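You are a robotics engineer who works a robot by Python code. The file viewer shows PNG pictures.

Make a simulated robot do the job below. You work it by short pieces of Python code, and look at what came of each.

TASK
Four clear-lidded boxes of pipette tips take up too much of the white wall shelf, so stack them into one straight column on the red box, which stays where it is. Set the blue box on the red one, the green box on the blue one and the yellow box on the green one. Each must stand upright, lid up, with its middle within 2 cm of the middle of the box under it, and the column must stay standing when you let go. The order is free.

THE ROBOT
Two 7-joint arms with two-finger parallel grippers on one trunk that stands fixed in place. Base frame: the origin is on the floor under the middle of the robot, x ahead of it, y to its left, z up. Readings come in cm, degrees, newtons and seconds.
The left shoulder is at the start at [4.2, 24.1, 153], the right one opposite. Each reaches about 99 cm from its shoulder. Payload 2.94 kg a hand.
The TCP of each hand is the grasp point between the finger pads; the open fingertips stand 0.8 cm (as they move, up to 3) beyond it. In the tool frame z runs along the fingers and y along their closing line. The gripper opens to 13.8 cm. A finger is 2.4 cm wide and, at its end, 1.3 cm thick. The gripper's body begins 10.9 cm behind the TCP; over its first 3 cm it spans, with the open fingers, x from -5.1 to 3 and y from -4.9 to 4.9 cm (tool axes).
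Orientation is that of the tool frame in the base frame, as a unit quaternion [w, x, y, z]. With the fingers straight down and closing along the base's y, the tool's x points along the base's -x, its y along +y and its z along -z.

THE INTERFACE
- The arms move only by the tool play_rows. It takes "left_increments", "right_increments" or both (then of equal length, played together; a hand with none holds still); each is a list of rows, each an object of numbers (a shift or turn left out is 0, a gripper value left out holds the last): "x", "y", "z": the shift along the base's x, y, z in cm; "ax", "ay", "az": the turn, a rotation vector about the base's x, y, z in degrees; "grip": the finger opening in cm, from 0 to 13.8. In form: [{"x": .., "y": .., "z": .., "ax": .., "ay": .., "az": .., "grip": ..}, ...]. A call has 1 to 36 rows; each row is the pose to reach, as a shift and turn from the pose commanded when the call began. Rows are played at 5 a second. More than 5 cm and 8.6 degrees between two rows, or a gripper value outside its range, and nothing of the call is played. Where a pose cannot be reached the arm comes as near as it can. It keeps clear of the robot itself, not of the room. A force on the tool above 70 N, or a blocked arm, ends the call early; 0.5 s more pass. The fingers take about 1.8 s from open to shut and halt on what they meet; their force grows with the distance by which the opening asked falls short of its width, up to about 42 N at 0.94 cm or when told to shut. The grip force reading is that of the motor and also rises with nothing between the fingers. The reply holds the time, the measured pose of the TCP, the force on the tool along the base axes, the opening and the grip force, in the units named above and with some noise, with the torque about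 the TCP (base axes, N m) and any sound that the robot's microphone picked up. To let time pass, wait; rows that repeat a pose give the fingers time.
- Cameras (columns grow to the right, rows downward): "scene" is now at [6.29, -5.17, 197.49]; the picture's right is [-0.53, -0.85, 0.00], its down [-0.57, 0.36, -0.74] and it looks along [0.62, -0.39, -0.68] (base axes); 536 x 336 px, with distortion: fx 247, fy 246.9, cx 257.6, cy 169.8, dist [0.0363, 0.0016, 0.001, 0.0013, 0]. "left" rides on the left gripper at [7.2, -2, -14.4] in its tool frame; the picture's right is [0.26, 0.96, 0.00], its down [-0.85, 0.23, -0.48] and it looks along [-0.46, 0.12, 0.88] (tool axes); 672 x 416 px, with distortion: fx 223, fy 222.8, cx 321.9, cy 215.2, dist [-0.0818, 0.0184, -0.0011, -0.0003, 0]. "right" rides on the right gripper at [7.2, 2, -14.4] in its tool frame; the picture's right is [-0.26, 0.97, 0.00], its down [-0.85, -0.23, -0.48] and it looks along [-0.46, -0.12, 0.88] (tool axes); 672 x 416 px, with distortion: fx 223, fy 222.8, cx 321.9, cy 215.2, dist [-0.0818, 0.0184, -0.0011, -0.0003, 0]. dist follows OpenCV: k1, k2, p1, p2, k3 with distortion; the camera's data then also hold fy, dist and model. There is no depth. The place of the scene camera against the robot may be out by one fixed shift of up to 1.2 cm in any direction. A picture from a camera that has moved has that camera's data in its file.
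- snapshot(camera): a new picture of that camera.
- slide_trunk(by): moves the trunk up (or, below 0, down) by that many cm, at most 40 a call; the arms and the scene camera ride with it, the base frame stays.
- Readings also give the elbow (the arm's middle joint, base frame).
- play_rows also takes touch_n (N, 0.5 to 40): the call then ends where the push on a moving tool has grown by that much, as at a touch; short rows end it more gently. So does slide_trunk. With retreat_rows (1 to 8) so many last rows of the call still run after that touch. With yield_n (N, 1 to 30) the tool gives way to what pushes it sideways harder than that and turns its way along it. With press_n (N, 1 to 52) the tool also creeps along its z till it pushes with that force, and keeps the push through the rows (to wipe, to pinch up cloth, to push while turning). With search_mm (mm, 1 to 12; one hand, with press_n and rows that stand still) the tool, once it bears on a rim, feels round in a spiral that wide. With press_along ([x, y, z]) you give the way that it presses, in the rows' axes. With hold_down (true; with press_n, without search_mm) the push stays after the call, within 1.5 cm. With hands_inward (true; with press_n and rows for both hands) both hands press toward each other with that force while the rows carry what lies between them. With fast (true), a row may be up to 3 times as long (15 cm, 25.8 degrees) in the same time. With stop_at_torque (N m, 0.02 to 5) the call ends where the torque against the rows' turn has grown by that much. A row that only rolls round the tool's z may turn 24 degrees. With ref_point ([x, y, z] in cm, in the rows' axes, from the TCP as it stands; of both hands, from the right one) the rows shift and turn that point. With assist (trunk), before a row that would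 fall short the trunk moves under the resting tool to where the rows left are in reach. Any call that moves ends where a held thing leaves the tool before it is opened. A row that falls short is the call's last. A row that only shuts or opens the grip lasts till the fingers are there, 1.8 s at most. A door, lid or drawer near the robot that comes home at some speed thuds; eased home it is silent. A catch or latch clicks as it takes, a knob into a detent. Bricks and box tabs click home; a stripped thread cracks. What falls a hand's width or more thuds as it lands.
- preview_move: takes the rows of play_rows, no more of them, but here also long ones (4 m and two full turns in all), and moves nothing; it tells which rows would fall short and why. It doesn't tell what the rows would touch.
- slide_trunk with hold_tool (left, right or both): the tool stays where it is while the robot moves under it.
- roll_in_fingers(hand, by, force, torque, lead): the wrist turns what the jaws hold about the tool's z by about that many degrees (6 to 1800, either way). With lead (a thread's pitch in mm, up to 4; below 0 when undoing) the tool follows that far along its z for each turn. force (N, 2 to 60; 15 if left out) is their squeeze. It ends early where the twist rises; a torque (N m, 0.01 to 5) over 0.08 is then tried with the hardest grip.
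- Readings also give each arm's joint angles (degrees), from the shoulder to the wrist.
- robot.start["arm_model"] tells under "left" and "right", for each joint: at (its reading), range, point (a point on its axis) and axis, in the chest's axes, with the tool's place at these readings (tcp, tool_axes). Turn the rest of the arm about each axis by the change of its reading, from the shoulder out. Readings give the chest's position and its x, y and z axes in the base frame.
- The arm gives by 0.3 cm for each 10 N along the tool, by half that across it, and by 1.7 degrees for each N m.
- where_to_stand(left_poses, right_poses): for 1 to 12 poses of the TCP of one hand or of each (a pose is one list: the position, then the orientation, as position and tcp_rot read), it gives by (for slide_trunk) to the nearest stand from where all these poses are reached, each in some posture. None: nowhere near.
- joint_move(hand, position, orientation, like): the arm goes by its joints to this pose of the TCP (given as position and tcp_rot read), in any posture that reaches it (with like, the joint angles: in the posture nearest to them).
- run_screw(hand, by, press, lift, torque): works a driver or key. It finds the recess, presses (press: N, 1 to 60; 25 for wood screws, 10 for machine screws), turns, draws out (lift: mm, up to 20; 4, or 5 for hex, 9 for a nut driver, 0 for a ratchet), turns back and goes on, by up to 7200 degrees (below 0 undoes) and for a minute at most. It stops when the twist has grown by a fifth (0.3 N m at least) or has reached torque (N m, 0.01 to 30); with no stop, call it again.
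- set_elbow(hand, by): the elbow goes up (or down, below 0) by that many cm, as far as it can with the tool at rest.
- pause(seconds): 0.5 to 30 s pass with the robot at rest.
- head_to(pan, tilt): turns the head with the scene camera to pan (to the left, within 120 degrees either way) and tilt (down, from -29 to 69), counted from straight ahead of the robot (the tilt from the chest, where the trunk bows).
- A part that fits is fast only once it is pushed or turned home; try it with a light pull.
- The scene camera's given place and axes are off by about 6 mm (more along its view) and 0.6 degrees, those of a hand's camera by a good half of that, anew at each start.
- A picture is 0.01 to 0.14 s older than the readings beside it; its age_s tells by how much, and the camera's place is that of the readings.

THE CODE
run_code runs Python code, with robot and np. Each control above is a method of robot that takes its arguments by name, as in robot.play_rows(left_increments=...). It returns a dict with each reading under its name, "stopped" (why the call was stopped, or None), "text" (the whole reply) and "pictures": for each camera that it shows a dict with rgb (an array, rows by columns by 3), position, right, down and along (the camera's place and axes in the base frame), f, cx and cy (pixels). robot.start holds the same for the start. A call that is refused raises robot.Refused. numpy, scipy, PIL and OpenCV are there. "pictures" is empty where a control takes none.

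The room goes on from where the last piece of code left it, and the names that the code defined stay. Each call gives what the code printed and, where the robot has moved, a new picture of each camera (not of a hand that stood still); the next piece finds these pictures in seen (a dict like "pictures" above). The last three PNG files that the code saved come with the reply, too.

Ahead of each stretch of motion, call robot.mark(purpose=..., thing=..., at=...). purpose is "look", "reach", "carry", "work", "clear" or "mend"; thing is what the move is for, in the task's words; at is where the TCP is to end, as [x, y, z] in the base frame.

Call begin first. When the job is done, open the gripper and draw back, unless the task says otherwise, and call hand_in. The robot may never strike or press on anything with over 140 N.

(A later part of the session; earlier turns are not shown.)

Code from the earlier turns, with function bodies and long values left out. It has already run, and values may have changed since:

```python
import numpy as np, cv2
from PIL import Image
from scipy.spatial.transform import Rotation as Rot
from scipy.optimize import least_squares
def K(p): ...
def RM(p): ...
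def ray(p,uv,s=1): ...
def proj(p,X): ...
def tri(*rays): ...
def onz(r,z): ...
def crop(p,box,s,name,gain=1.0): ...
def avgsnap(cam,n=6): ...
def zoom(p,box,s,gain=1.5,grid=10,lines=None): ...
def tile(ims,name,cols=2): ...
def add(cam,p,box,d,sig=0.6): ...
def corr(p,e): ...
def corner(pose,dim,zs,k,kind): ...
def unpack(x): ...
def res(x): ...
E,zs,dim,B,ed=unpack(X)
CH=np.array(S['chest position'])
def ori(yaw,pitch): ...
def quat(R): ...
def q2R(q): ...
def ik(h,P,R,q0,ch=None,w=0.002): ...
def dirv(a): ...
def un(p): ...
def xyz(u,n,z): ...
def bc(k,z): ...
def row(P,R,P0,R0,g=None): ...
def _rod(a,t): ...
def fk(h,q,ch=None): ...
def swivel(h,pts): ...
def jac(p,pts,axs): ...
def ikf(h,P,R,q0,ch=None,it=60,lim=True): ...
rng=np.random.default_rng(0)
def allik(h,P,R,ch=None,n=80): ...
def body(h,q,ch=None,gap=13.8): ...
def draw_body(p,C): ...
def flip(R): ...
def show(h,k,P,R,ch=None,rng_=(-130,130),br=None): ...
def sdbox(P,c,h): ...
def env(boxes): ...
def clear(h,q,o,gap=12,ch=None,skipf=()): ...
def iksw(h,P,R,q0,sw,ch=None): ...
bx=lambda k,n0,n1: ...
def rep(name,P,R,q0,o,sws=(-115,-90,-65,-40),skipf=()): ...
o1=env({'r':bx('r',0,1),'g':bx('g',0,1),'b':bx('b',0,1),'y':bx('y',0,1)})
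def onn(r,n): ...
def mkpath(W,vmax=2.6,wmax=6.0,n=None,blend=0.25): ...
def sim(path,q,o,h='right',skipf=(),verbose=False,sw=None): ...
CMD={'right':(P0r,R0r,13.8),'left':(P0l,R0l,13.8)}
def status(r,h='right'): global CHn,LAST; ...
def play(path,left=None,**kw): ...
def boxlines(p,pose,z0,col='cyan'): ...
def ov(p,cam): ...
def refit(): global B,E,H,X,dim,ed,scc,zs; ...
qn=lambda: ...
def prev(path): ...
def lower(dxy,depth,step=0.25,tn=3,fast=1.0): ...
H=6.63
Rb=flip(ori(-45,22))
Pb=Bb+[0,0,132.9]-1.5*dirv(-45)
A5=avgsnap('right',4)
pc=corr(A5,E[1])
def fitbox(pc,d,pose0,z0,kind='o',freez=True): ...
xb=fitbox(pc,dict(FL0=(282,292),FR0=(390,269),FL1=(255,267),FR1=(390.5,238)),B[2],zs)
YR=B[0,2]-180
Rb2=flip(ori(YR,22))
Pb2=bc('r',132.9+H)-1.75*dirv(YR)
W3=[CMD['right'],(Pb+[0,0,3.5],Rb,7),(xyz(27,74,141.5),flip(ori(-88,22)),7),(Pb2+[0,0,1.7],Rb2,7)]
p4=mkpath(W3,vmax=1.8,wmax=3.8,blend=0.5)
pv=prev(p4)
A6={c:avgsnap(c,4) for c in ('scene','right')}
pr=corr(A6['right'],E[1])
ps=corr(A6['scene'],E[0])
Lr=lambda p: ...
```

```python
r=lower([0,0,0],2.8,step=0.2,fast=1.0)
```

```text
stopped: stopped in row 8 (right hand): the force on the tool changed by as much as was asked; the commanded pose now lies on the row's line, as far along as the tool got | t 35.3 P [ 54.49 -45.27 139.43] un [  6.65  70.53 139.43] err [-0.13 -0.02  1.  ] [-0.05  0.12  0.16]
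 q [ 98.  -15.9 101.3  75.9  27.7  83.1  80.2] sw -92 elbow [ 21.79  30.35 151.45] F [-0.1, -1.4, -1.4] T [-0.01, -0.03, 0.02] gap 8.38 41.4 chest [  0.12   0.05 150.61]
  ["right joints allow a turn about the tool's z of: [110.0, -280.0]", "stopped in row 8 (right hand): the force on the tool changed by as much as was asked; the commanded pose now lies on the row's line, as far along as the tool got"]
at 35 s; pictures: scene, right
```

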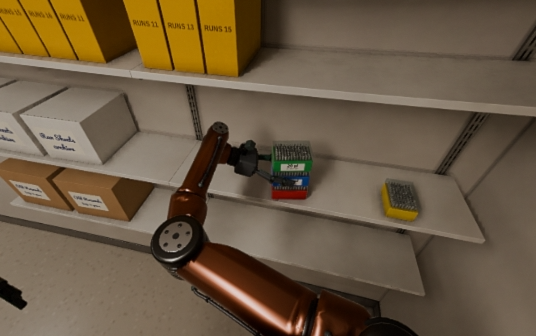

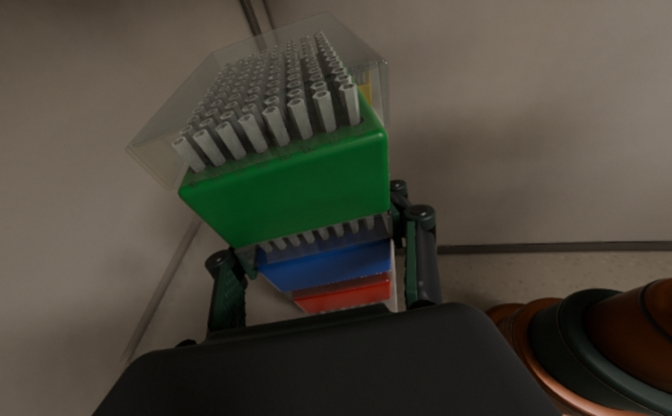

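```python
H=6.6
o3=env({'r':bx('r',0,3.02),'y':bx('y',0,1.03)})
def jsim(q0,q1,o,ch=None,n=25):
    worst={};Ps=[]
    for t in np.linspace(0,1,n):
        q=q0+(q1-q0)*t;Ps.append(fk('right',q,ch)[0])
        for k,v in clear('right',q,o,12,ch).items():
            if k not in worst or v[0]<worst[k][0]:worst[k]=(*v,round(float(t),2))
    Ps=np.array(Ps);d=Ps[-1]-Ps[0];t=np.clip((Ps-Ps[0])@d/(d@d),0,1)
    dev=np.linalg.norm(Ps-Ps[0]-t[:,None]*d,axis=1).max();sink=min(Ps[0,2],Ps[-1,2])-Ps[:,2].min()
    return worst,dev,sink,Ps
Pn=np.array(LAST['right_position']);back=Pn-10*dirv(YR)+[0,0,2]
starts={'A':[(xyz(15,56,143),flip(ori(-125,22)))],
        'B':[(xyz(13,55,143),flip(ori(-128,22))),(xyz(-12,53,144),flip(ori(-128,22)))],
        'C':[(xyz(13,55,143),flip(ori(-128,22))),(xyz(-20,52,144),flip(ori(-128,22)))]}
for nm,Ws in starts.items():
    path=mkpath([(Pn,Rb2,11),(back,Rb2,11)]+[(P,R,12) for P,R in Ws])
    print(nm,prev(path)[:150]);qs=sim(path,qn(),o3,skipf='r',sw=(-92,-85))
    for Pe,Re in [(xyz(-31.7,68.5,143),ori(-45,12)),(xyz(-33,62,143),ori(-70,12))]:
        for sw in (-45,-20,5):
            qe,e,s=iksw('right',Pe,Re,np.array([24,1,83,138,23,-78,-35.]),sw)
            w,dev,sink,Ps=jsim(qs,qe,o3)
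            print('    ',un(Pe).round(),sw,qe.round(0),round(e,1),'dev',round(dev),'sink',round(sink),{k:v for k,v in w.items() if v[0]<8})
```

```text
A every row is in reach
 rows 12 end q [120. -23. 128.  77.  11.  96.  95.] sw -110 {'r': (4.8, 'b3', 0)}
     [-32.  68. 143.] -45 [  60.   22.   93.  144.    1. -112.  -59.] 0.1 dev 19 sink 5 {'shelf': (2.2, 'f-1', 0.42), 'wall': (6.9, 'f-1', 0.46), 'r': (-8.4, 'neck', 0.29), 'y': (-2.9, 'k-1', 0.67)}
     [-32.  68. 143.] -20 [  58.   21.   92.  144.    3. -111.  -57.] 0.3 dev 19 sink 5 {'shelf': (1.9, 'f-1', 0.46), 'wall': (6.9, 'f-1', 0.46), 'r': (-8.4, 'neck', 0.29), 'y': (-3.0, 'k-1', 0.67)}
     [-32.  68. 143.] 5 [  55.   21.   91.  144.    4. -111.  -54.] 0.4 dev 19 sink 5 {'shelf': (1.6, 'k-1', 0.5), 'wall': (6.9, 'f-1', 0.46), 'r': (-8.3, 'neck', 0.29), 'y': (-3.1, 'k-1', 0.67)}
     [-33.  62. 143.] -45 [  9.  12.  44. 144. -31. -85.  13.] 4.9 dev 17 sink 1 {'shelf': (3.0, 'wr', 0.42), 'r': (-6.8, 'neck', 0.25), 'y': (3.0, 'k-1', 0.54)}
     [-33.  62. 143.] -20 [  3.  15.  40. 144. -31. -86.  20.] 4.9 dev 17 sink 1 {'shelf': (2.6, 'wr', 0.38), 'r': (-7.0, 'neck', 0.25), 'y': (2.6, 'b1', 0.58)}
     [-33.  62. 143.] 5 [ -3.  19.  37. 144. -30. -87.  28.] 4.9 dev 17 sink 1 {'shelf': (2.1, 'wr', 0.38), 'r': (-7.1, 'neck', 0.25), 'y': (1.9, 'b1', 0.54)}
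B every row is in reach
 rows 22 end q [130. -23. 129. 125.   7.  55.  85.] sw -110 {'r': (4.8, 'b3', 0)}
     [-32.  68. 143.] -45 [  60.   22.   93.  144.    1. -112.  -59.] 0.1 dev 6 sink 1 {'shelf': (5.5, 'elbow', 1.0), 'r': (6.4, 'b3', 0.21), 'y': (-0.8, 'f-1', 0.54)}
     [-32.  68. 143.] -20 [  58.   21.   92.  144.    3. -111.  -57.] 0.3 dev 6 sink 1 {'shelf': (5.4, 'elbow', 1.0), 'r': (6.4, 'b3', 0.21), 'y': (-0.7, 'f-1', 0.54)}
     [-32.  68. 143.] 5 [  55.   21.   91.  144.    4. -111.  -54.] 0.4 dev 6 sink 1 {'shelf': (5.6, 'elbow', 1.0), 'r': (6.5, 'b3', 0.21), 'y': (-0.7, 'k-1', 0.54)}
     [-33.  62. 143.] -45 [  9.  12.  44. 144. -31. -85.  13.] 4.9 dev 13 sink 0 {'upper': (7.4, 'f1', 0.58), 'y': (4.2, 'f1', 1.0)}
     [-33.  62. 143.] -20 [  3.  15.  40. 144. -31. -86.  20.] 4.9 dev 15 sink 0 {'upper': (6.2, 'f1', 0.62), 'y': (4.0, 'f1', 1.0)}
     [-33.  62. 143.] 5 [ -3.  19.  37. 144. -30. -87.  28.] 4.9 dev 16 sink 0 {'upper': (5.0, 'f1', 0.62), 'r': (7.9, 'wr', 0.12), 'y': (3.9, 'f1', 1.0)}
C every row is in reach
 rows 25 end q [122. -23. 118. 138.  16.  42.  71.] sw -104 {'r': (4.8, 'b3', 0)}
     [-32.  68. 143.] -45 [  60.   22.   93.  144.    1. -112.  -59.] 0.1 dev 7 sink 0 {'shelf': (5.5, 'elbow', 1.0), 'r': (7.1, 'elbow', 0.92), 'y': (3.2, 'k-1', 0.5)}
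     [-32.  68. 143.] -20 [  58.   21.   92.  144.    3. -111.  -57.] 0.3 dev 7 sink 0 {'shelf': (5.4, 'elbow', 1.0), 'r': (7.6, 'elbow', 0.88), 'y': (3.3, 'k-1', 0.5)}
     [-32.  68. 143.] 5 [  55.   21.   91.  144.    4. -111.  -54.] 0.4 dev 7 sink 0 {'shelf': (5.6, 'elbow', 1.0), 'y': (3.4, 'k-1', 0.5)}
     [-33.  62. 143.] -45 [  9.  12.  44. 144. -31. -85.  13.] 4.9 dev 16 sink 0 {'upper': (4.8, 'f1', 0.58), 'y': (4.2, 'f1', 1.0)}
     [-33.  62. 143.] -20 [  3.  15.  40. 144. -31. -86.  20.] 4.9 dev 17 sink 0 {'upper': (3.8, 'f1', 0.58), 'y': (4.0, 'f1', 1.0)}
     [-33.  62. 143.] 5 [ -3.  19.  37. 144. -30. -87.  28.] 4.9 dev 19 sink 0 {'upper': (2.8, 'f1', 0.58), 'y': (3.9, 'f1', 1.0)}
at 35 s; pictures: scene
```

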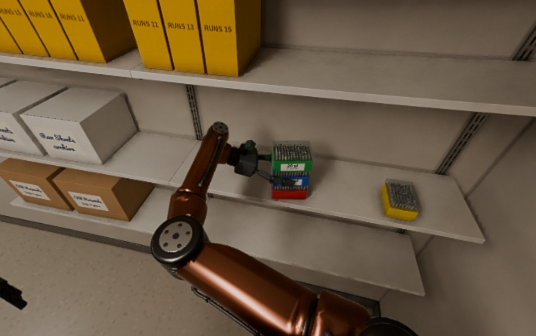

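```python
YP=13;Ry=ori(-45,YP);Py=bc('y',133.0)-0.5*dirv(-45)
Ry2=ori(YR,YP);Py2=bc('r',133.0+3*H)-0.5*dirv(YR)
oy=env({'r':bx('r',0,3.02)})
def carrypath():
    return mkpath([(Py,Ry,7),(Py+[0,0,3],ori(-50,YP),7),(xyz(-25,75,143),ori(-75,YP),7),(xyz(-15,73.5,154.3),ori(-85,YP),7),(xyz(-4,71.5,154.6),ori(-97,YP),7),(Py2+[0,0,1.7],Ry2,7)],vmax=2.4,wmax=5,blend=0.6)
CH0=CH.copy()
for dz in (0,5):
    CH=CH0+[0,0,dz];print('== trunk',dz)
    for sw in (-45,-20):
        q,e,s=iksw('right',Py,Ry,np.array([24,1,83,138,23,-78,-35.]),sw);print(' pick',q.round(0),round(e,1),{k:v for k,v in clear('right',q,o3,11,skipf='y').items() if v[0]<8})
        sim(carrypath(),q,oy,sw=(sw,-50));sim(carrypath(),q,oy)
    for Ps_ in [(-20,52,146),(-14,52,146)]:
        qs,e,s=iksw('right',xyz(*Ps_),flip(ori(-128,18)),np.array([122,-23,118,138,16,42,71.]),-100);print(' start',Ps_,qs.round(0),round(e,1))
        for Pe,Re in [(xyz(-31.7,72,143),ori(-45,20)),(xyz(-31.7,72,143),ori(-45,13))]:
            for sw in (-45,-20,5):
                qe,e,s=iksw('right',Pe,Re,np.array([24,1,83,138,23,-78,-35.]),sw)
                w,dev,sink,Ps=jsim(qs,qe,o3)
                print('    ',round(s),qe.round(0),round(e,1),'dev',round(dev),'sink',round(sink),{k:v for k,v in w.items() if v[0]<8})
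CH=CH0
```

```text
== trunk 0
 pick [ 41.   7.  93. 137.  16. -90. -49.] 0.0 {'shelf': (1.8, 'f1'), 'y': (4.5, 'b0')}
 rows 26 end q [  84.  -10.   74.   61. -142.  -97.   74.] sw -50 {'shelf': (2.0, 'f1', 0), 'upper': (4.5, 'wr', 24), 'binders': (6.7, 'wr', 24), 'r': (0.2, 'cam', 19)}
 rows 26 end q [  83.  -10.   73.   61. -141.  -97.   73.] sw -49 {'shelf': (2.0, 'f1', 0), 'upper': (4.5, 'wr', 24), 'binders': (6.7, 'wr', 24), 'r': (0.2, 'cam', 19)}
 pick [ 19.   4.  76. 138.  20. -78. -27.] 0.0 {'shelf': (1.8, 'f1'), 'y': (4.5, 'b0')}
 rows 26 end q [  84.  -10.   74.   61. -142.  -97.   74.] sw -50 {'shelf': (2.0, 'f1', 0), 'upper': (4.5, 'wr', 24), 'binders': (6.7, 'wr', 24), 'r': (0.2, 'cam', 19)}
 rows 26 end q [  74.   -3.   48.   58. -123. -107.   66.] sw -28 {'shelf': (2.0, 'f1', 0), 'upper': (4.5, 'wr', 24), 'binders': (6.7, 'wr', 24), 'r': (0.2, 'cam', 19)}
 start (-20, 52, 146) [124. -23. 119. 136.   9.  43.  77.] 0.0
     -45 [  46.   22.   79.  138.   -0. -110.  -40.] 0.0 dev 9 sink 0 {'shelf': (6.5, 'elbow', 0.96), 'y': (5.0, 'k-1', 0.5)}
     -20 [  24.   23.   69.  140.   12. -104.  -15.] 0.0 dev 12 sink 0 {'y': (5.6, 'f-1', 1.0)}
     5 [  2.  28.  61. 141.  21. -94.   7.] 0.0 dev 17 sink 0 {'upper': (4.7, 'f1', 0.62), 'y': (5.6, 'f-1', 1.0)}
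     -45 [  44.   18.   82.  140.    7. -103.  -40.] 0.0 dev 8 sink 0 {'y': (3.7, 'k-1', 0.5)}
     -20 [ 22.  18.  71. 142.  16. -94. -17.] 0.0 dev 11 sink 0 {'y': (5.3, 'k-1', 0.38)}
     5 [  0.  23.  61. 142.  19. -83.   4.] 0.0 dev 17 sink 0 {'upper': (5.8, 'f1', 0.67), 'y': (5.6, 'f-1', 1.0)}
 start (-14, 52, 146) [131. -23. 130. 127.   1.  54.  88.] 0.0
     -45 [  46.   22.   79.  138.   -0. -110.  -40.] 0.0 dev 7 sink 0 {'shelf': (6.4, 'elbow', 0.96), 'r': (7.2, 'b3', 0.21), 'y': (1.6, 'k-1', 0.54)}
     -20 [  24.   23.   69.  140.   12. -104.  -15.] 0.0 dev 10 sink 0 {'y': (2.5, 'k-1', 0.42)}
     5 [  2.  28.  61. 141.  21. -94.   7.] 0.0 dev 16 sink 0 {'shelf': (7.7, 'b1', 0.29), 'upper': (6.5, 'f1', 0.71), 'y': (2.7, 'k-1', 0.33)}
     -45 [  44.   18.   82.  140.    7. -103.  -40.] 0.0 dev 6 sink 0 {'shelf': (6.8, 'k-1', 0.5), 'r': (7.6, 'b3', 0.21), 'y': (0.1, 'k-1', 0.54)}
     -20 [ 22.  18.  71. 142.  16. -94. -17.] 0.0 dev 10 sink 0 {'shelf': (7.6, 'b1', 0.38), 'y': (1.3, 'k-1', 0.42)}
     5 [  0.  23.  61. 142.  19. -83.   4.] 0.0 dev 16 sink 0 {'shelf': (7.8, 'b1', 0.29), 'upper': (7.6, 'f1', 0.71), 'y': (2.2, 'k-1', 0.33)}
== trunk 5
 pick [ 40.   2.  98. 134.  22. -84. -54.] 0.0 {'shelf': (1.8, 'f1'), 'y': (4.5, 'b0')}
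 rows 26 end q [  79.  -12.   74.   62. -140.  -96.   77.] sw -50 {'shelf': (2.0, 'f1', 0), 'upper': (4.5, 'wr', 24), 'binders': (6.7, 'wr', 24), 'r': (0.2, 'cam', 19)}
 rows 26 end q [120.   2. 143.  65. -20.  88. -78.] sw -134 {'shelf': (2.0, 'f1', 0), 'upper': (-1.7, 'wr', 23), 'binders': (0.3, 'wr', 24), 'r': (0.2, 'cam', 19)}
 pick [ 18.  -2.  78. 135.  23. -71. -32.] 0.0 {'shelf': (1.8, 'f1'), 'y': (4.5, 'b0')}
 rows 26 end q [  79.  -12.   74.   62. -140.  -96.   77.] sw -50 {'shelf': (2.0, 'f1', 0), 'upper': (4.5, 'wr', 24), 'binders': (6.7, 'wr', 24), 'r': (0.2, 'cam', 19)}
 rows 26 end q [  76.  -10.   65.   61. -133.  -99.   74.] sw -43 {'shelf': (2.0, 'f1', 0), 'upper': (4.5, 'wr', 24), 'binders': (6.7, 'wr', 24), 'r': (0.2, 'cam', 19)}
 start (-20, 52, 146) [120. -23. 125. 136.  12.  40.  82.] 0.0
     -45 [  44.   16.   84.  138.    4. -103.  -43.] 0.0 dev 8 sink 0 {'y': (4.3, 'k-1', 0.54)}
     -20 [ 22.  15.  72. 140.  13. -97. -19.] 0.0 dev 12 sink 0 {'y': (5.6, 'f-1', 1.0)}
     5 [  0.  20.  60. 140.  19. -86.   3.] 0.0 dev 17 sink 0 {'upper': (4.2, 'f1', 0.62), 'y': (5.6, 'f-1', 1.0)}
     -45 [ 43.  12.  88. 140.  12. -97. -44.] 0.0 dev 6 sink 0 {'y': (3.0, 'k-1', 0.54)}
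     -20 [ 20.  10.  74. 141.  17. -87. -22.] 0.0 dev 11 sink 0 {'y': (5.3, 'k-1', 0.42)}
     5 [ -2.  15.  60. 141.  18. -75.   0.] 0.0 dev 17 sink 0 {'upper': (5.3, 'f1', 0.62), 'y': (5.6, 'f-1', 1.0)}
 start (-14, 52, 146) [127. -23. 134. 128.   5.  51.  93.] 0.0
     -45 [  44.   16.   84.  138.    4. -103.  -43.] 0.0 dev 6 sink 0 {'shelf': (7.8, 'k-1', 0.5), 'r': (7.7, 'b3', 0.21), 'y': (1.1, 'k-1', 0.54)}
     -20 [ 22.  15.  72. 140.  13. -97. -19.] 0.0 dev 10 sink 0 {'y': (2.8, 'k-1', 0.42)}
     5 [  0.  20.  60. 140.  19. -86.   3.] 0.0 dev 16 sink 0 {'upper': (6.3, 'f1', 0.67), 'y': (3.8, 'f-1', 0.25)}
     -45 [ 43.  12.  88. 140.  12. -97. -44.] 0.0 dev 5 sink 0 {'shelf': (6.4, 'k-1', 0.5), 'y': (-0.4, 'k-1', 0.54)}
     -20 [ 20.  10.  74. 141.  17. -87. -22.] 0.0 dev 9 sink 0 {'y': (1.6, 'k-1', 0.46)}
     5 [ -2.  15.  60. 141.  18. -75.   0.] 0.0 dev 16 sink 0 {'upper': (7.3, 'f1', 0.67), 'y': (3.6, 'f-1', 0.25)}
at 35 s; pictures: none, as the robot has not moved
```

```python
Pn=np.array(LAST['right_position']);CMD['right']=(Pn,Rb2,7.0)
back=Pn-12*dirv(YR)+[0,0,2]
W5=[(Pn,Rb2,11.3),(back,Rb2,11.3),(xyz(18.5,57,143),flip(ori(-125,21)),11.3),(xyz(8,51.5,144.5),flip(ori(-129,20)),11.5),(xyz(-22,51,146.5),flip(ori(-128,18)),12)]
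p5=mkpath(W5,vmax=2.7,blend=0.25)
q=qn()
for i,(P,R,g) in enumerate(p5):
    q,e,s=iksw('right',P,R,q,-95);c=clear('right',q,o3,g)
    if i<16:print(i,un(P).round(1),c['r'])
sim(p5,qn(),o3,sw=(-92,-95));print(prev(p5))
```

```text
0 [  6.9  70.5 139.5] (1.0, 'f-1')
1 [  8.2  70.2 139.7] (1.0, 'f-1')
2 [ 10.5  69.6 140.1] (1.0, 'f-1')
3 [ 12.9  69.  140.5] (1.9, 'f-1')
4 [ 15.3  68.3 140.9] (3.9, 'f-1')
5 [ 17.1  67.2 141.3] (5.6, 'f-1')
6 [ 18.1  65.3 141.7] (6.8, 'f-1')
7 [ 18.3  63.  142.1] (7.5, 'f-1')
8 [ 18.3  60.5 142.5] (8.0, 'f-1')
9 [ 17.8  58.2 142.9] (7.9, 'f-1')
10 [ 16.6  56.4 143.2] (7.1, 'f-1')
11 [ 14.6  55.  143.5] (6.0, 'f-1')
12 [ 12.4  53.8 143.9] (5.3, 'f-1')
13 [ 10.1  52.7 144.2] (5.5, 'f-1')
14 [  7.7  51.9 144.5] (6.2, 'f-1')
15 [  5.2  51.5 144.7] (6.7, 'f-1')
 rows 28 end q [123. -23. 117. 139.  10.  39.  73.] sw -104 {'r': (1.0, 'f-1', 0)}
every row is in reach
at 35 s; pictures: scene
```

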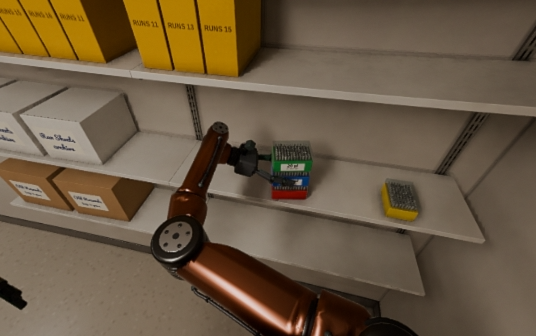

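```python
back=Pn-11*dirv(YR)+[0,0,2]
robot.mark(purpose='clear',thing='blue box',at=list(map(float,back)))
r=play([(Pn-[0,0,.05],Rb2,11.3)]*4+mkpath([(Pn,Rb2,11.3),(back,Rb2,11.3)],vmax=2.3))
A7={c:avgsnap(c,3) for c in ('scene','right')}
p5=mkpath([(back,Rb2,11.3),(xyz(18,57,143),flip(ori(-125,21)),11.3),(xyz(8,51.5,144.5),flip(ori(-129,20)),11.5),(xyz(-22,51,146.5),flip(ori(-128,18)),12)],vmax=2.9,blend=0.3)
sim(p5,qn(),o3,sw=(-92,-95));pv=prev(p5);print(pv)
if not r['stopped'] and pv.startswith('every'):
    robot.mark(purpose='reach',thing='yellow box',at=list(map(float,Py)))
    r=play(p5)
Image.fromarray(A7['right']['rgb'].astype(np.uint8)).save('c1.png')
```

```text
stopped: None | t 38.5 P [ 60.35 -36.05 141.43] un [ 17.3   68.13 141.43] err [ 0.08 -0.14  0.  ] [-0.1   0.09  0.08]
 q [ 97.9 -12.6  96.4  53.2  29.7 102.3  85.5] sw -92 elbow [ 21.38  32.41 152.24] F [0.5, -0.1, -0.3] T [0.01, 0.03, 0.0] gap 11.28 0.1 chest [  0.1    0.06 150.61]
  ["right joints allow a turn about the tool's z of: [100.0, -270.0]"]
scene pos spread [0. 0. 0.]
right pos spread [0. 0. 0.]
 rows 22 end q [123. -23. 117. 139.  10.  39.  73.] sw -104 {'r': (5.1, 'f-1', 7)}
every row is in reach
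stopped: None | t 43.7 P [ 20.45 -51.82 146.59] un [-22.09  51.14 146.59] err [ 0.04 -0.16  0.09] [ 0.15 -0.2  -0.28]
 q [133.9 -12.5 130.4 134.8 -10.9  40.2  96.1] sw -119 elbow [ 19.73  21.94 170.17] F [0.0, -1.3, 0.3] T [0.03, 0.0, 0.0] gap 11.97 0.1 chest [  0.11  -0.03 150.7 ]
  ["right joints allow a turn about the tool's z of: [100.0, -290.0]"]
at 44 s; pictures: scene, right, c1.png
```

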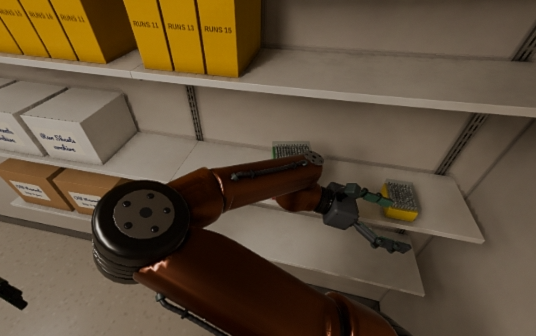

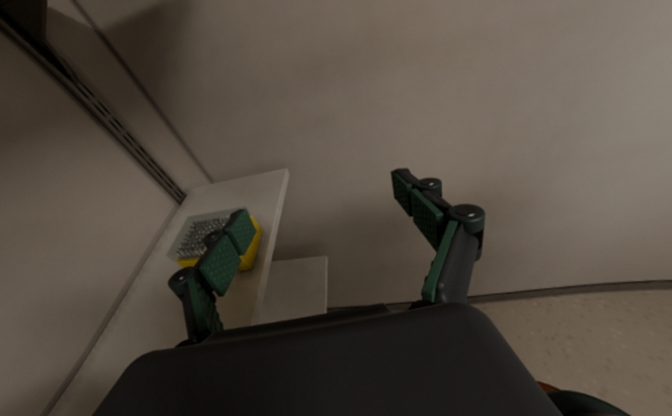

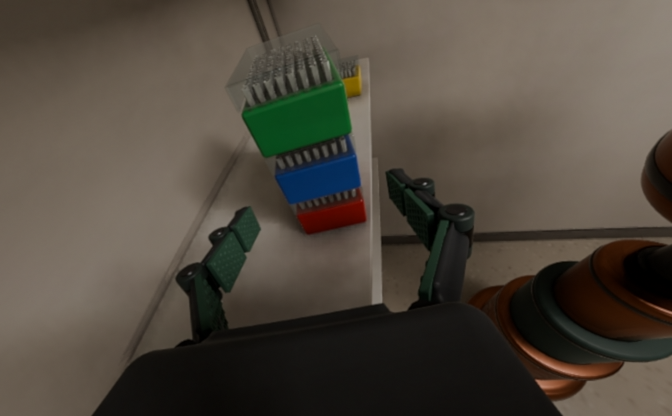

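```python
CH=CHn.copy();qs=qn()
print('fk check',fk('right',qs)[0]-LAST['right_position'],fk('right',qs)[2][3]-LAST['right_elbow'])
cands={}
for nm,Pe,Re in [('a',xyz(-31.7,72,143),ori(-45,20)),('b',xyz(-31.7,71,145),ori(-45,22)),('c',xyz(-31.7,72,143),ori(-45,15))]:
    for sw in (-40,-30,-20,-10):
        qe,e,s=iksw('right',Pe,Re,np.array([24,1,83,138,23,-78,-35.]),sw)
        w,dev,sink,Ps=jsim(qs,qe,o3);cands[nm,sw]=(Pe,Re,qe,Ps)
        print(nm,round(s),qe.round(0),round(e,1),'dev',round(dev),'sink',round(sink),{k:v for k,v in w.items() if v[0]<10})
Pe,Re,qe,Ps=cands['a',-30]
for t in np.linspace(0,1,9):
    p,R,pts,_=fk('right',qs+(qe-qs)*t);print(round(t,2),'tcp',un(p).round(0),'wrist',un(pts[5]).round(0),'elbow',un(pts[3]).round(0),pts[3].round(0))
```

```text
fk check [ 0.04  0.09 -0.06] [-0.08 -0.    0.11]
a -40 [  41.   21.   77.  139.    3. -109.  -35.] 0.0 dev 8 sink 0 {'shelf': (6.8, 'elbow', 0.88), 'r': (8.4, 'elbow', 0.71), 'y': (1.9, 'k-1', 0.46)}
a -30 [  32.   22.   73.  139.    8. -107.  -25.] 0.0 dev 10 sink 0 {'shelf': (7.8, 'elbow', 0.79), 'r': (9.1, 'elbow', 0.67), 'y': (2.6, 'k-1', 0.42)}
a -20 [  24.   22.   69.  140.   12. -104.  -16.] 0.0 dev 13 sink 0 {'shelf': (8.4, 'elbow', 0.71), 'upper': (9.8, 'f1', 0.67), 'r': (9.6, 'elbow', 0.62), 'y': (3.2, 'f-1', 0.29)}
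a -10 [  15.   24.   66.  141.   16. -100.   -7.] 0.0 dev 15 sink 0 {'shelf': (8.8, 'elbow', 0.67), 'upper': (7.9, 'f1', 0.67), 'r': (9.8, 'elbow', 0.58), 'y': (3.6, 'f-1', 0.29)}
b -40 [  42.   25.   74.  139.    0. -115.  -33.] 0.0 dev 8 sink 1 {'shelf': (5.4, 'elbow', 0.92), 'r': (7.3, 'elbow', 0.71), 'y': (2.9, 'f-1', 0.33)}
b -30 [  33.   26.   71.  140.    7. -113.  -23.] 0.0 dev 10 sink 1 {'shelf': (6.3, 'elbow', 0.79), 'r': (7.9, 'elbow', 0.67), 'y': (3.3, 'f-1', 0.29)}
b -20 [  25.   27.   68.  141.   12. -111.  -13.] 0.0 dev 13 sink 1 {'shelf': (6.9, 'elbow', 0.75), 'upper': (8.1, 'f1', 0.71), 'r': (8.4, 'elbow', 0.62), 'y': (3.6, 'f-1', 0.25)}
b -10 [  16.   29.   65.  142.   17. -107.   -4.] 0.0 dev 15 sink 1 {'shelf': (7.4, 'elbow', 0.67), 'upper': (6.1, 'f1', 0.71), 'r': (8.7, 'elbow', 0.58), 'y': (3.7, 'f-1', 0.25)}
c -40 [  40.   18.   79.  140.    8. -103.  -35.] 0.0 dev 8 sink 0 {'shelf': (7.9, 'k-1', 0.46), 'r': (9.4, 'elbow', 0.71), 'y': (1.2, 'k-1', 0.46)}
c -30 [  31.   18.   75.  141.   11. -100.  -26.] 0.0 dev 10 sink 0 {'shelf': (8.7, 'k-1', 0.42), 'y': (2.1, 'f-1', 0.33)}
c -20 [ 22.  19.  71. 142.  15. -97. -17.] 0.0 dev 13 sink 0 {'shelf': (9.4, 'k-1', 0.38), 'y': (2.8, 'f-1', 0.29)}
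c -10 [ 14.  20.  66. 142.  17. -93.  -8.] 0.0 dev 15 sink 0 {'upper': (8.5, 'f1', 0.71), 'y': (3.5, 'f-1', 0.29)}
0.0 tcp [-22.  51. 147.] wrist [  2.  48. 155.] elbow [ 20.  22. 170.] [ 29.  -2. 170.]
0.12 tcp [-27.  57. 144.] wrist [ -3.  51. 151.] elbow [ 20.  29. 166.] [ 35.  -6. 166.]
0.25 tcp [-32.  62. 144.] wrist [ -9.  52. 148.] elbow [ 20.  35. 160.] [ 39. -11. 160.]
0.38 tcp [-36.  66. 145.] wrist [-14.  52. 146.] elbow [ 18.  40. 153.] [ 41. -16. 153.]
0.5 tcp [-39.  69. 148.] wrist [-20.  52. 145.] elbow [ 14.  44. 146.] [ 41. -21. 146.]
0.62 tcp [-39.  72. 150.] wrist [-25.  51. 146.] elbow [ 10.  46. 139.] [ 39. -26. 139.]
0.75 tcp [-37.  73. 151.] wrist [-29.  49. 148.] elbow [  3.  47. 133.] [ 36. -31. 133.]
0.88 tcp [-34.  74. 148.] wrist [-31.  48. 150.] elbow [ -3.  47. 127.] [ 30. -35. 127.]
1.0 tcp [-32.  72. 143.] wrist [-32.  48. 152.] elbow [-11.  45. 123.] [ 24. -40. 123.]
at 44 s; pictures: none, as the robot has not moved
```

```python
out=[]
for i in range(160):
    u,n_,z,yw,pt,rl,sw=rng.uniform([-32.5,67,142,-50,5,-20,-30],[-30.5,73,148,-33,22,20,10])
    Pe=xyz(u,n_,z);Re=ori(yw,pt)@Rot.from_euler('z',rl,degrees=True).as_matrix()
    qe,e,s=iksw('right',Pe,Re,np.array([24,20,70,140,12,-100,-15.]),sw)
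    if e>0.05 or qe[3]>142.5 or qe[5]<-110:continue
    w,dev,sink,Ps=jsim(qs,qe,o3,n=15)
    if dev>16:continue
    out.append((min(v[0] for v in w.values()),np.round([u,n_,z,yw,pt,rl,s],1),qe,round(dev),{k:v for k,v in w.items() if v[0]<8},Pe,Re))
out.sort(key=lambda o:-o[0])
for o in out[:8]:print(o[0],o[1],o[2].round(0),o[3],o[4])
```

```text
4.8 [-31.1  71.4 146.2 -49.1  21.4  -4.6 -11.4] [  19.   29.   61.  141.    9. -108.   -8.] 15 {'shelf': (6.9, 'elbow', 0.71), 'upper': (5.3, 'f1', 0.71), 'y': (4.8, 'f-1', 0.21)}
4.5 [-31.   71.4 147.7 -45.6  18.1  14.5 -22.3] [  28.   28.   67.  142.   10. -109.    0.] 13 {'shelf': (6.4, 'elbow', 0.79), 'upper': (6.3, 'f1', 0.71), 'y': (4.5, 'f-1', 0.29)}
4.4 [-31.3  72.7 142.7 -49.3  11.3   6.2 -13.5] [ 17.  15.  64. 142.   9. -85.  -4.] 15 {'y': (4.4, 'f-1', 0.29)}
4.4 [-32.   72.  147.9 -46.7  19.8   3.6 -12.3] [  20.   32.   64.  140.   14. -108.   -1.] 14 {'shelf': (6.2, 'elbow', 0.71), 'upper': (4.6, 'f1', 0.71), 'r': (7.9, 'elbow', 0.57), 'y': (4.4, 'f-1', 0.21)}
4.4 [-32.3  72.3 146.5 -46.7  17.   18.5 -10.8] [  17.   28.   65.  141.   15. -101.   13.] 15 {'shelf': (7.7, 'elbow', 0.71), 'upper': (5.6, 'f1', 0.71), 'y': (4.4, 'f-1', 0.29)}
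4.0 [-32.3  71.1 145.5 -49.3  17.8  14.8 -23.4] [  27.   23.   68.  142.    6. -105.   -2.] 11 {'shelf': (7.8, 'elbow', 0.79), 'y': (4.0, 'f-1', 0.29)}
4.0 [-30.8  73.  143.2 -48.6  15.3  12.7 -10.1] [ 15.  20.  62. 141.   9. -92.   7.] 16 {'upper': (7.4, 'f1', 0.71), 'y': (4.0, 'f-1', 1.0)}
3.4 [-31.7  72.  142.5 -44.9  20.1  15.9 -17.4] [  21.   22.   68.  141.   14. -102.    2.] 14 {'y': (3.4, 'f-1', 1.0)}
at 44 s; pictures: none, as the robot has not moved
```

```python
Pe=xyz(-31.3,72.6,143.6);Re=ori(-49,14)
qe,e,s=iksw('right',Pe,Re,np.array([17,15,64,142,9,-85,-4.]),-15)
w,dev,sink,Ps=jsim(qs,qe,o3);print(qe.round(0),e,dev,sink,{k:v for k,v in w.items() if v[0]<10})
if min(v[0] for v in w.values())>4:
    try:
        r=robot.joint_move(hand='right',position=list(map(float,Pe)),orientation=quat(Re),like=list(map(float,qe)))
        CMD['right']=(Pe,Re,12);status(r)
        A8={c:avgsnap(c,3) for c in ('scene','right')}
        tile([Image.fromarray(A8[c]['rgb'].astype(np.uint8)) for c in A8],'c1.png')
    except robot.Refused as ex: print('refused',ex)
```

```text
[ 19.  18.  64. 141.   8. -92. -11.] 6.117825667936149e-14 14.299561707392511 0.0 {'upper': (8.7, 'f1', 0.67), 'y': (4.2, 'f-1', 0.29)}
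stopped: None | t 48.2 P [ 29.05 -73.54 143.63] un [-31.33  72.6  143.63] err [-0.02 -0.02  0.03] [ 0.26  0.08 -0.02]
 q [ 91.6  28.6 102.2 135.2 -20.8 -96.7 -91.8] sw -99 elbow [  4.27  52.21 156.03] F [-0.5, -0.1, 0.2] T [-0.03, -0.01, 0.02] gap 11.97 0.0 chest [  0.09   0.03 150.55]
  []
scene pos spread [0. 0. 0.]
right pos spread [0. 0. 0.]
at 48 s; pictures: scene, right, c1.png
```

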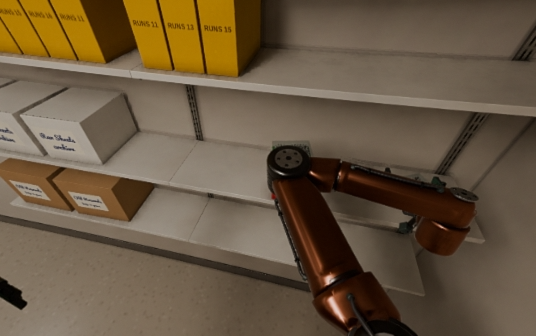

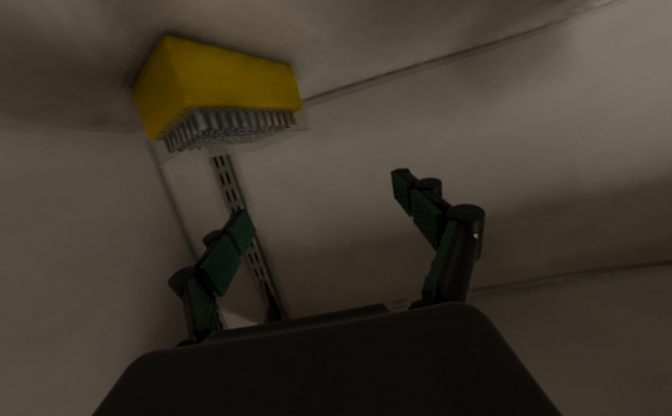

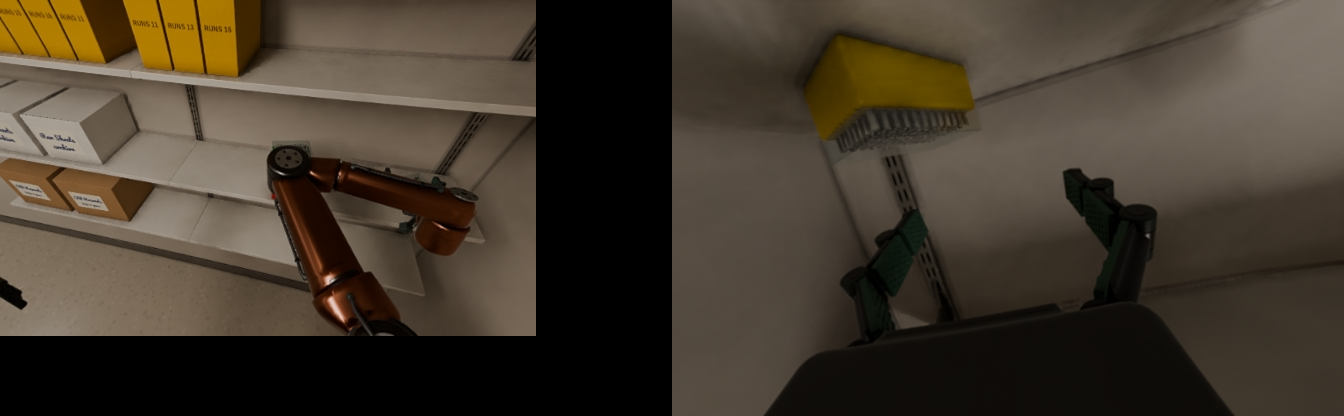

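```python
print(r['text'])
CH=CHn.copy()
zoom(A8['right'],(100,10,420,220),5,2.0,10,boxlines(corr(A8['right'],E[1]),B[3],zs)).save('c1.png')
ps=corr(A8['scene'],E[0])
zoom(A8['scene'],(240,120,500,270),6,1.5,10,boxlines(ps,B[0],zs+2*H)).save('c2.png')
print(clear('right',qn(),o3,12))
w,dev,sink,Ps=jsim(qs,qn(),o3);print(dev,sink,w);print(np.array([un(p) for p in Ps]).round(0).tolist())
```

```text
time_s: 48.2
left_position: [41.79, 29.89, 146.21]
left_tcp_rot: [0.001, -0.3, 0.954, 0.0]
left_ft_force: [-0.3, -0.2, -0.2]
left_ft_torque: [0.01, -0.02, -0.03]
left_finger_gap: 13.8
left_grip_force: 0.1
left_joint angles: [99.1, 89.4, -68.3, 128.6, 120.3, -96.0, 98.0]
left_elbow: [18.38, 56.43, 166.62]
right_position: [29.05, -73.54, 143.63]
right_tcp_rot: [0.559, 0.328, 0.718, -0.254]
right_ft_force: [-0.5, -0.1, 0.2]
right_ft_torque: [-0.03, -0.01, 0.02]
right_finger_gap: 11.97
right_grip_force: 0.0
right_joint angles: [91.6, 28.6, 102.2, 135.2, -20.8, -96.7, -91.8]
right_elbow: [39.87, -33.97, 156.03]
trunk travel left (down, up): [-67.7, 5.8]
chest position: [0.09, 0.03, 150.55]
chest axes: [[1.0, 0.0, -0.001], [0.0, 1.0, 0.0001], [0.001, -0.0001, 1.0]]
head pan, tilt: [-32.3, 42.4]
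{'shelf': (10.9, 'cam'), 'upper': (9.5, 'elbow'), 'binders': (18.1, 'elbow'), 'carton': (54.7, 'elbow'), 'wall': (20.3, 'f1'), 'side': (22.8, 'f-1'), 'r': (5.9, 'elbow'), 'y': (5.9, 'f-1')}
1.7093816494674472 1.3682244503798415 {'shelf': (4.6, 'f-1', 0.54), 'upper': (9.3, 'elbow', 0.88), 'binders': (15.0, 'elbow', 0.75), 'carton': (46.7, 'elbow', 0.46), 'wall': (16.6, 'f1', 0.75), 'side': (22.8, 'f-1', 0.96), 'r': (5.9, 'elbow', 1.0), 'y': (-2.2, 'f-1', 0.54)}
[[-22.0, 51.0, 146.0], [-23.0, 53.0, 146.0], [-24.0, 55.0, 145.0], [-24.0, 57.0, 145.0], [-25.0, 59.0, 144.0], [-26.0, 61.0, 144.0], [-27.0, 62.0, 144.0], [-27.0, 64.0, 143.0], [-28.0, 66.0, 143.0], [-28.0, 67.0, 143.0], [-29.0, 68.0, 143.0], [-29.0, 69.0, 142.0], [-30.0, 70.0, 142.0], [-30.0, 71.0, 142.0], [-31.0, 72.0, 142.0], [-31.0, 73.0, 142.0], [-31.0, 73.0, 142.0], [-31.0, 74.0, 142.0], [-32.0, 74.0, 143.0], [-32.0, 74.0, 143.0], [-32.0, 74.0, 143.0], [-32.0, 74.0, 143.0], [-32.0, 73.0, 143.0], [-31.0, 73.0, 143.0], [-31.0, 73.0, 144.0]]
at 48 s; pictures: c1.png, c2.png
```

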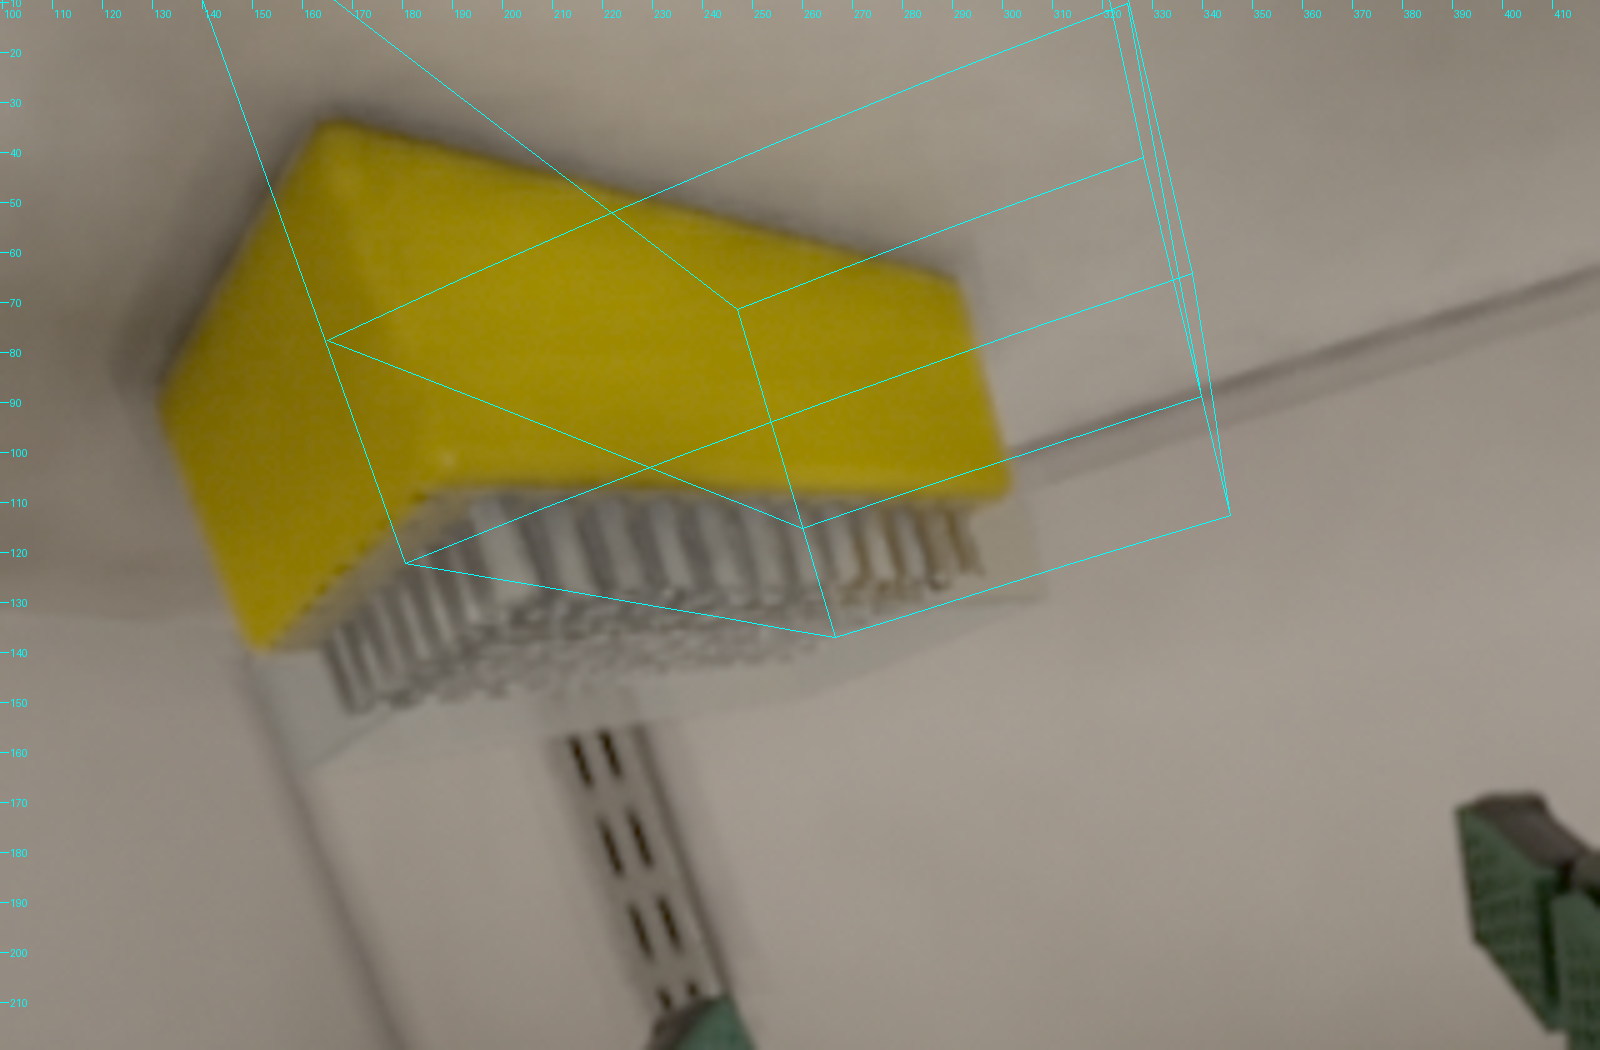

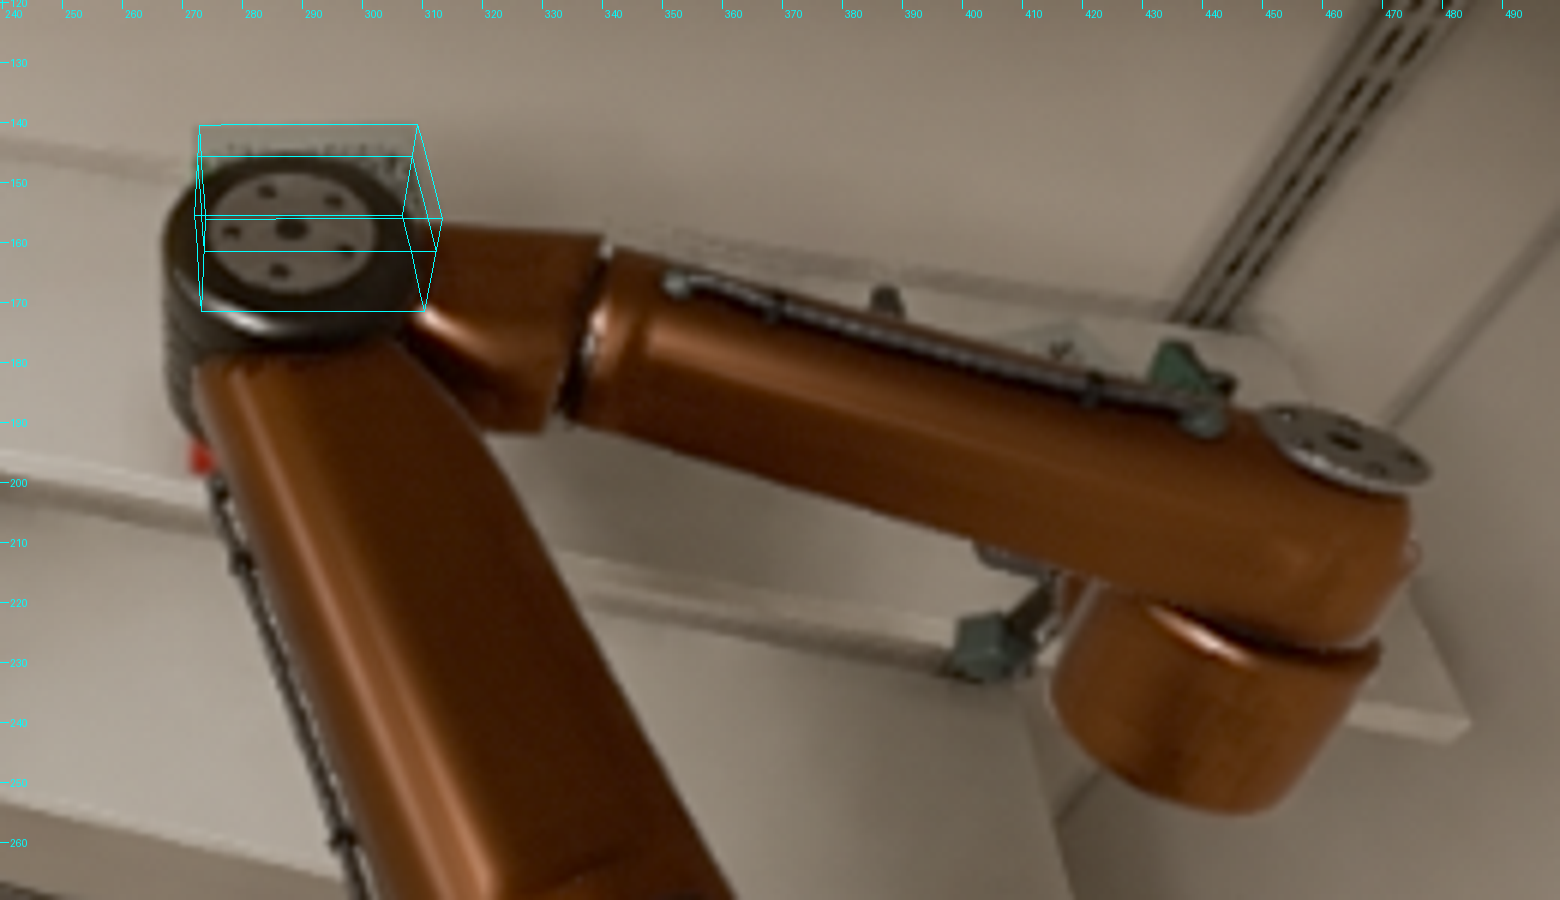

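```python
pc=corr(A8['right'],E[1])
xy_=fitbox(pc,dict(FL0=(163.5,32),FL1=(186,105),BL0=(291,64.5),BL1=(302.5,108.5),FR0=(130,90),FR1=(149,140.5),BL2=(308.5,129.5),FR2=(158.5,163.5)),[30,-80,10],zs)
xy2=fitbox(pc,dict(FL0=(163.5,32),FL1=(186,105),BL0=(291,64.5),BL1=(302.5,108.5),FR0=(130,90),FR1=(149,140.5),BL2=(308.5,129.5),FR2=(158.5,163.5)),[30,-80,10],zs,freez=False)
tile([zoom(A8['right'],(100,10,340,190),4,2.0,10,boxlines(pc,xy_[:3],xy_[3])),zoom(A8['scene'],(370,150,470,225),9,1.5,10,boxlines(ps,xy_[:3],xy_[3]))],'c1.png')
# column, from the picture taken after letting go
zoom(A7['right'],(210,10,400,250),6,1.8,10).save('c2.png')
```

```text
un [-38.15  77.6  129.99] yaw -17.8 res [-0.6  1.2  0.5 -2.6 -0.7  0.6 -0.9 -1.5  0.8  0.1  0.6 -1.2  1.4  0.3 -1.   3.4  0. ]
  un [-38.16  77.62 129.98] yaw -17.8 res [-0.5  1.2  0.4 -2.6 -0.8  0.6 -1.  -1.5  0.9  0.   0.6 -1.3  1.3  0.2 -1.   3.3  0.1]
at 48 s; pictures: c1.png, c2.png
```

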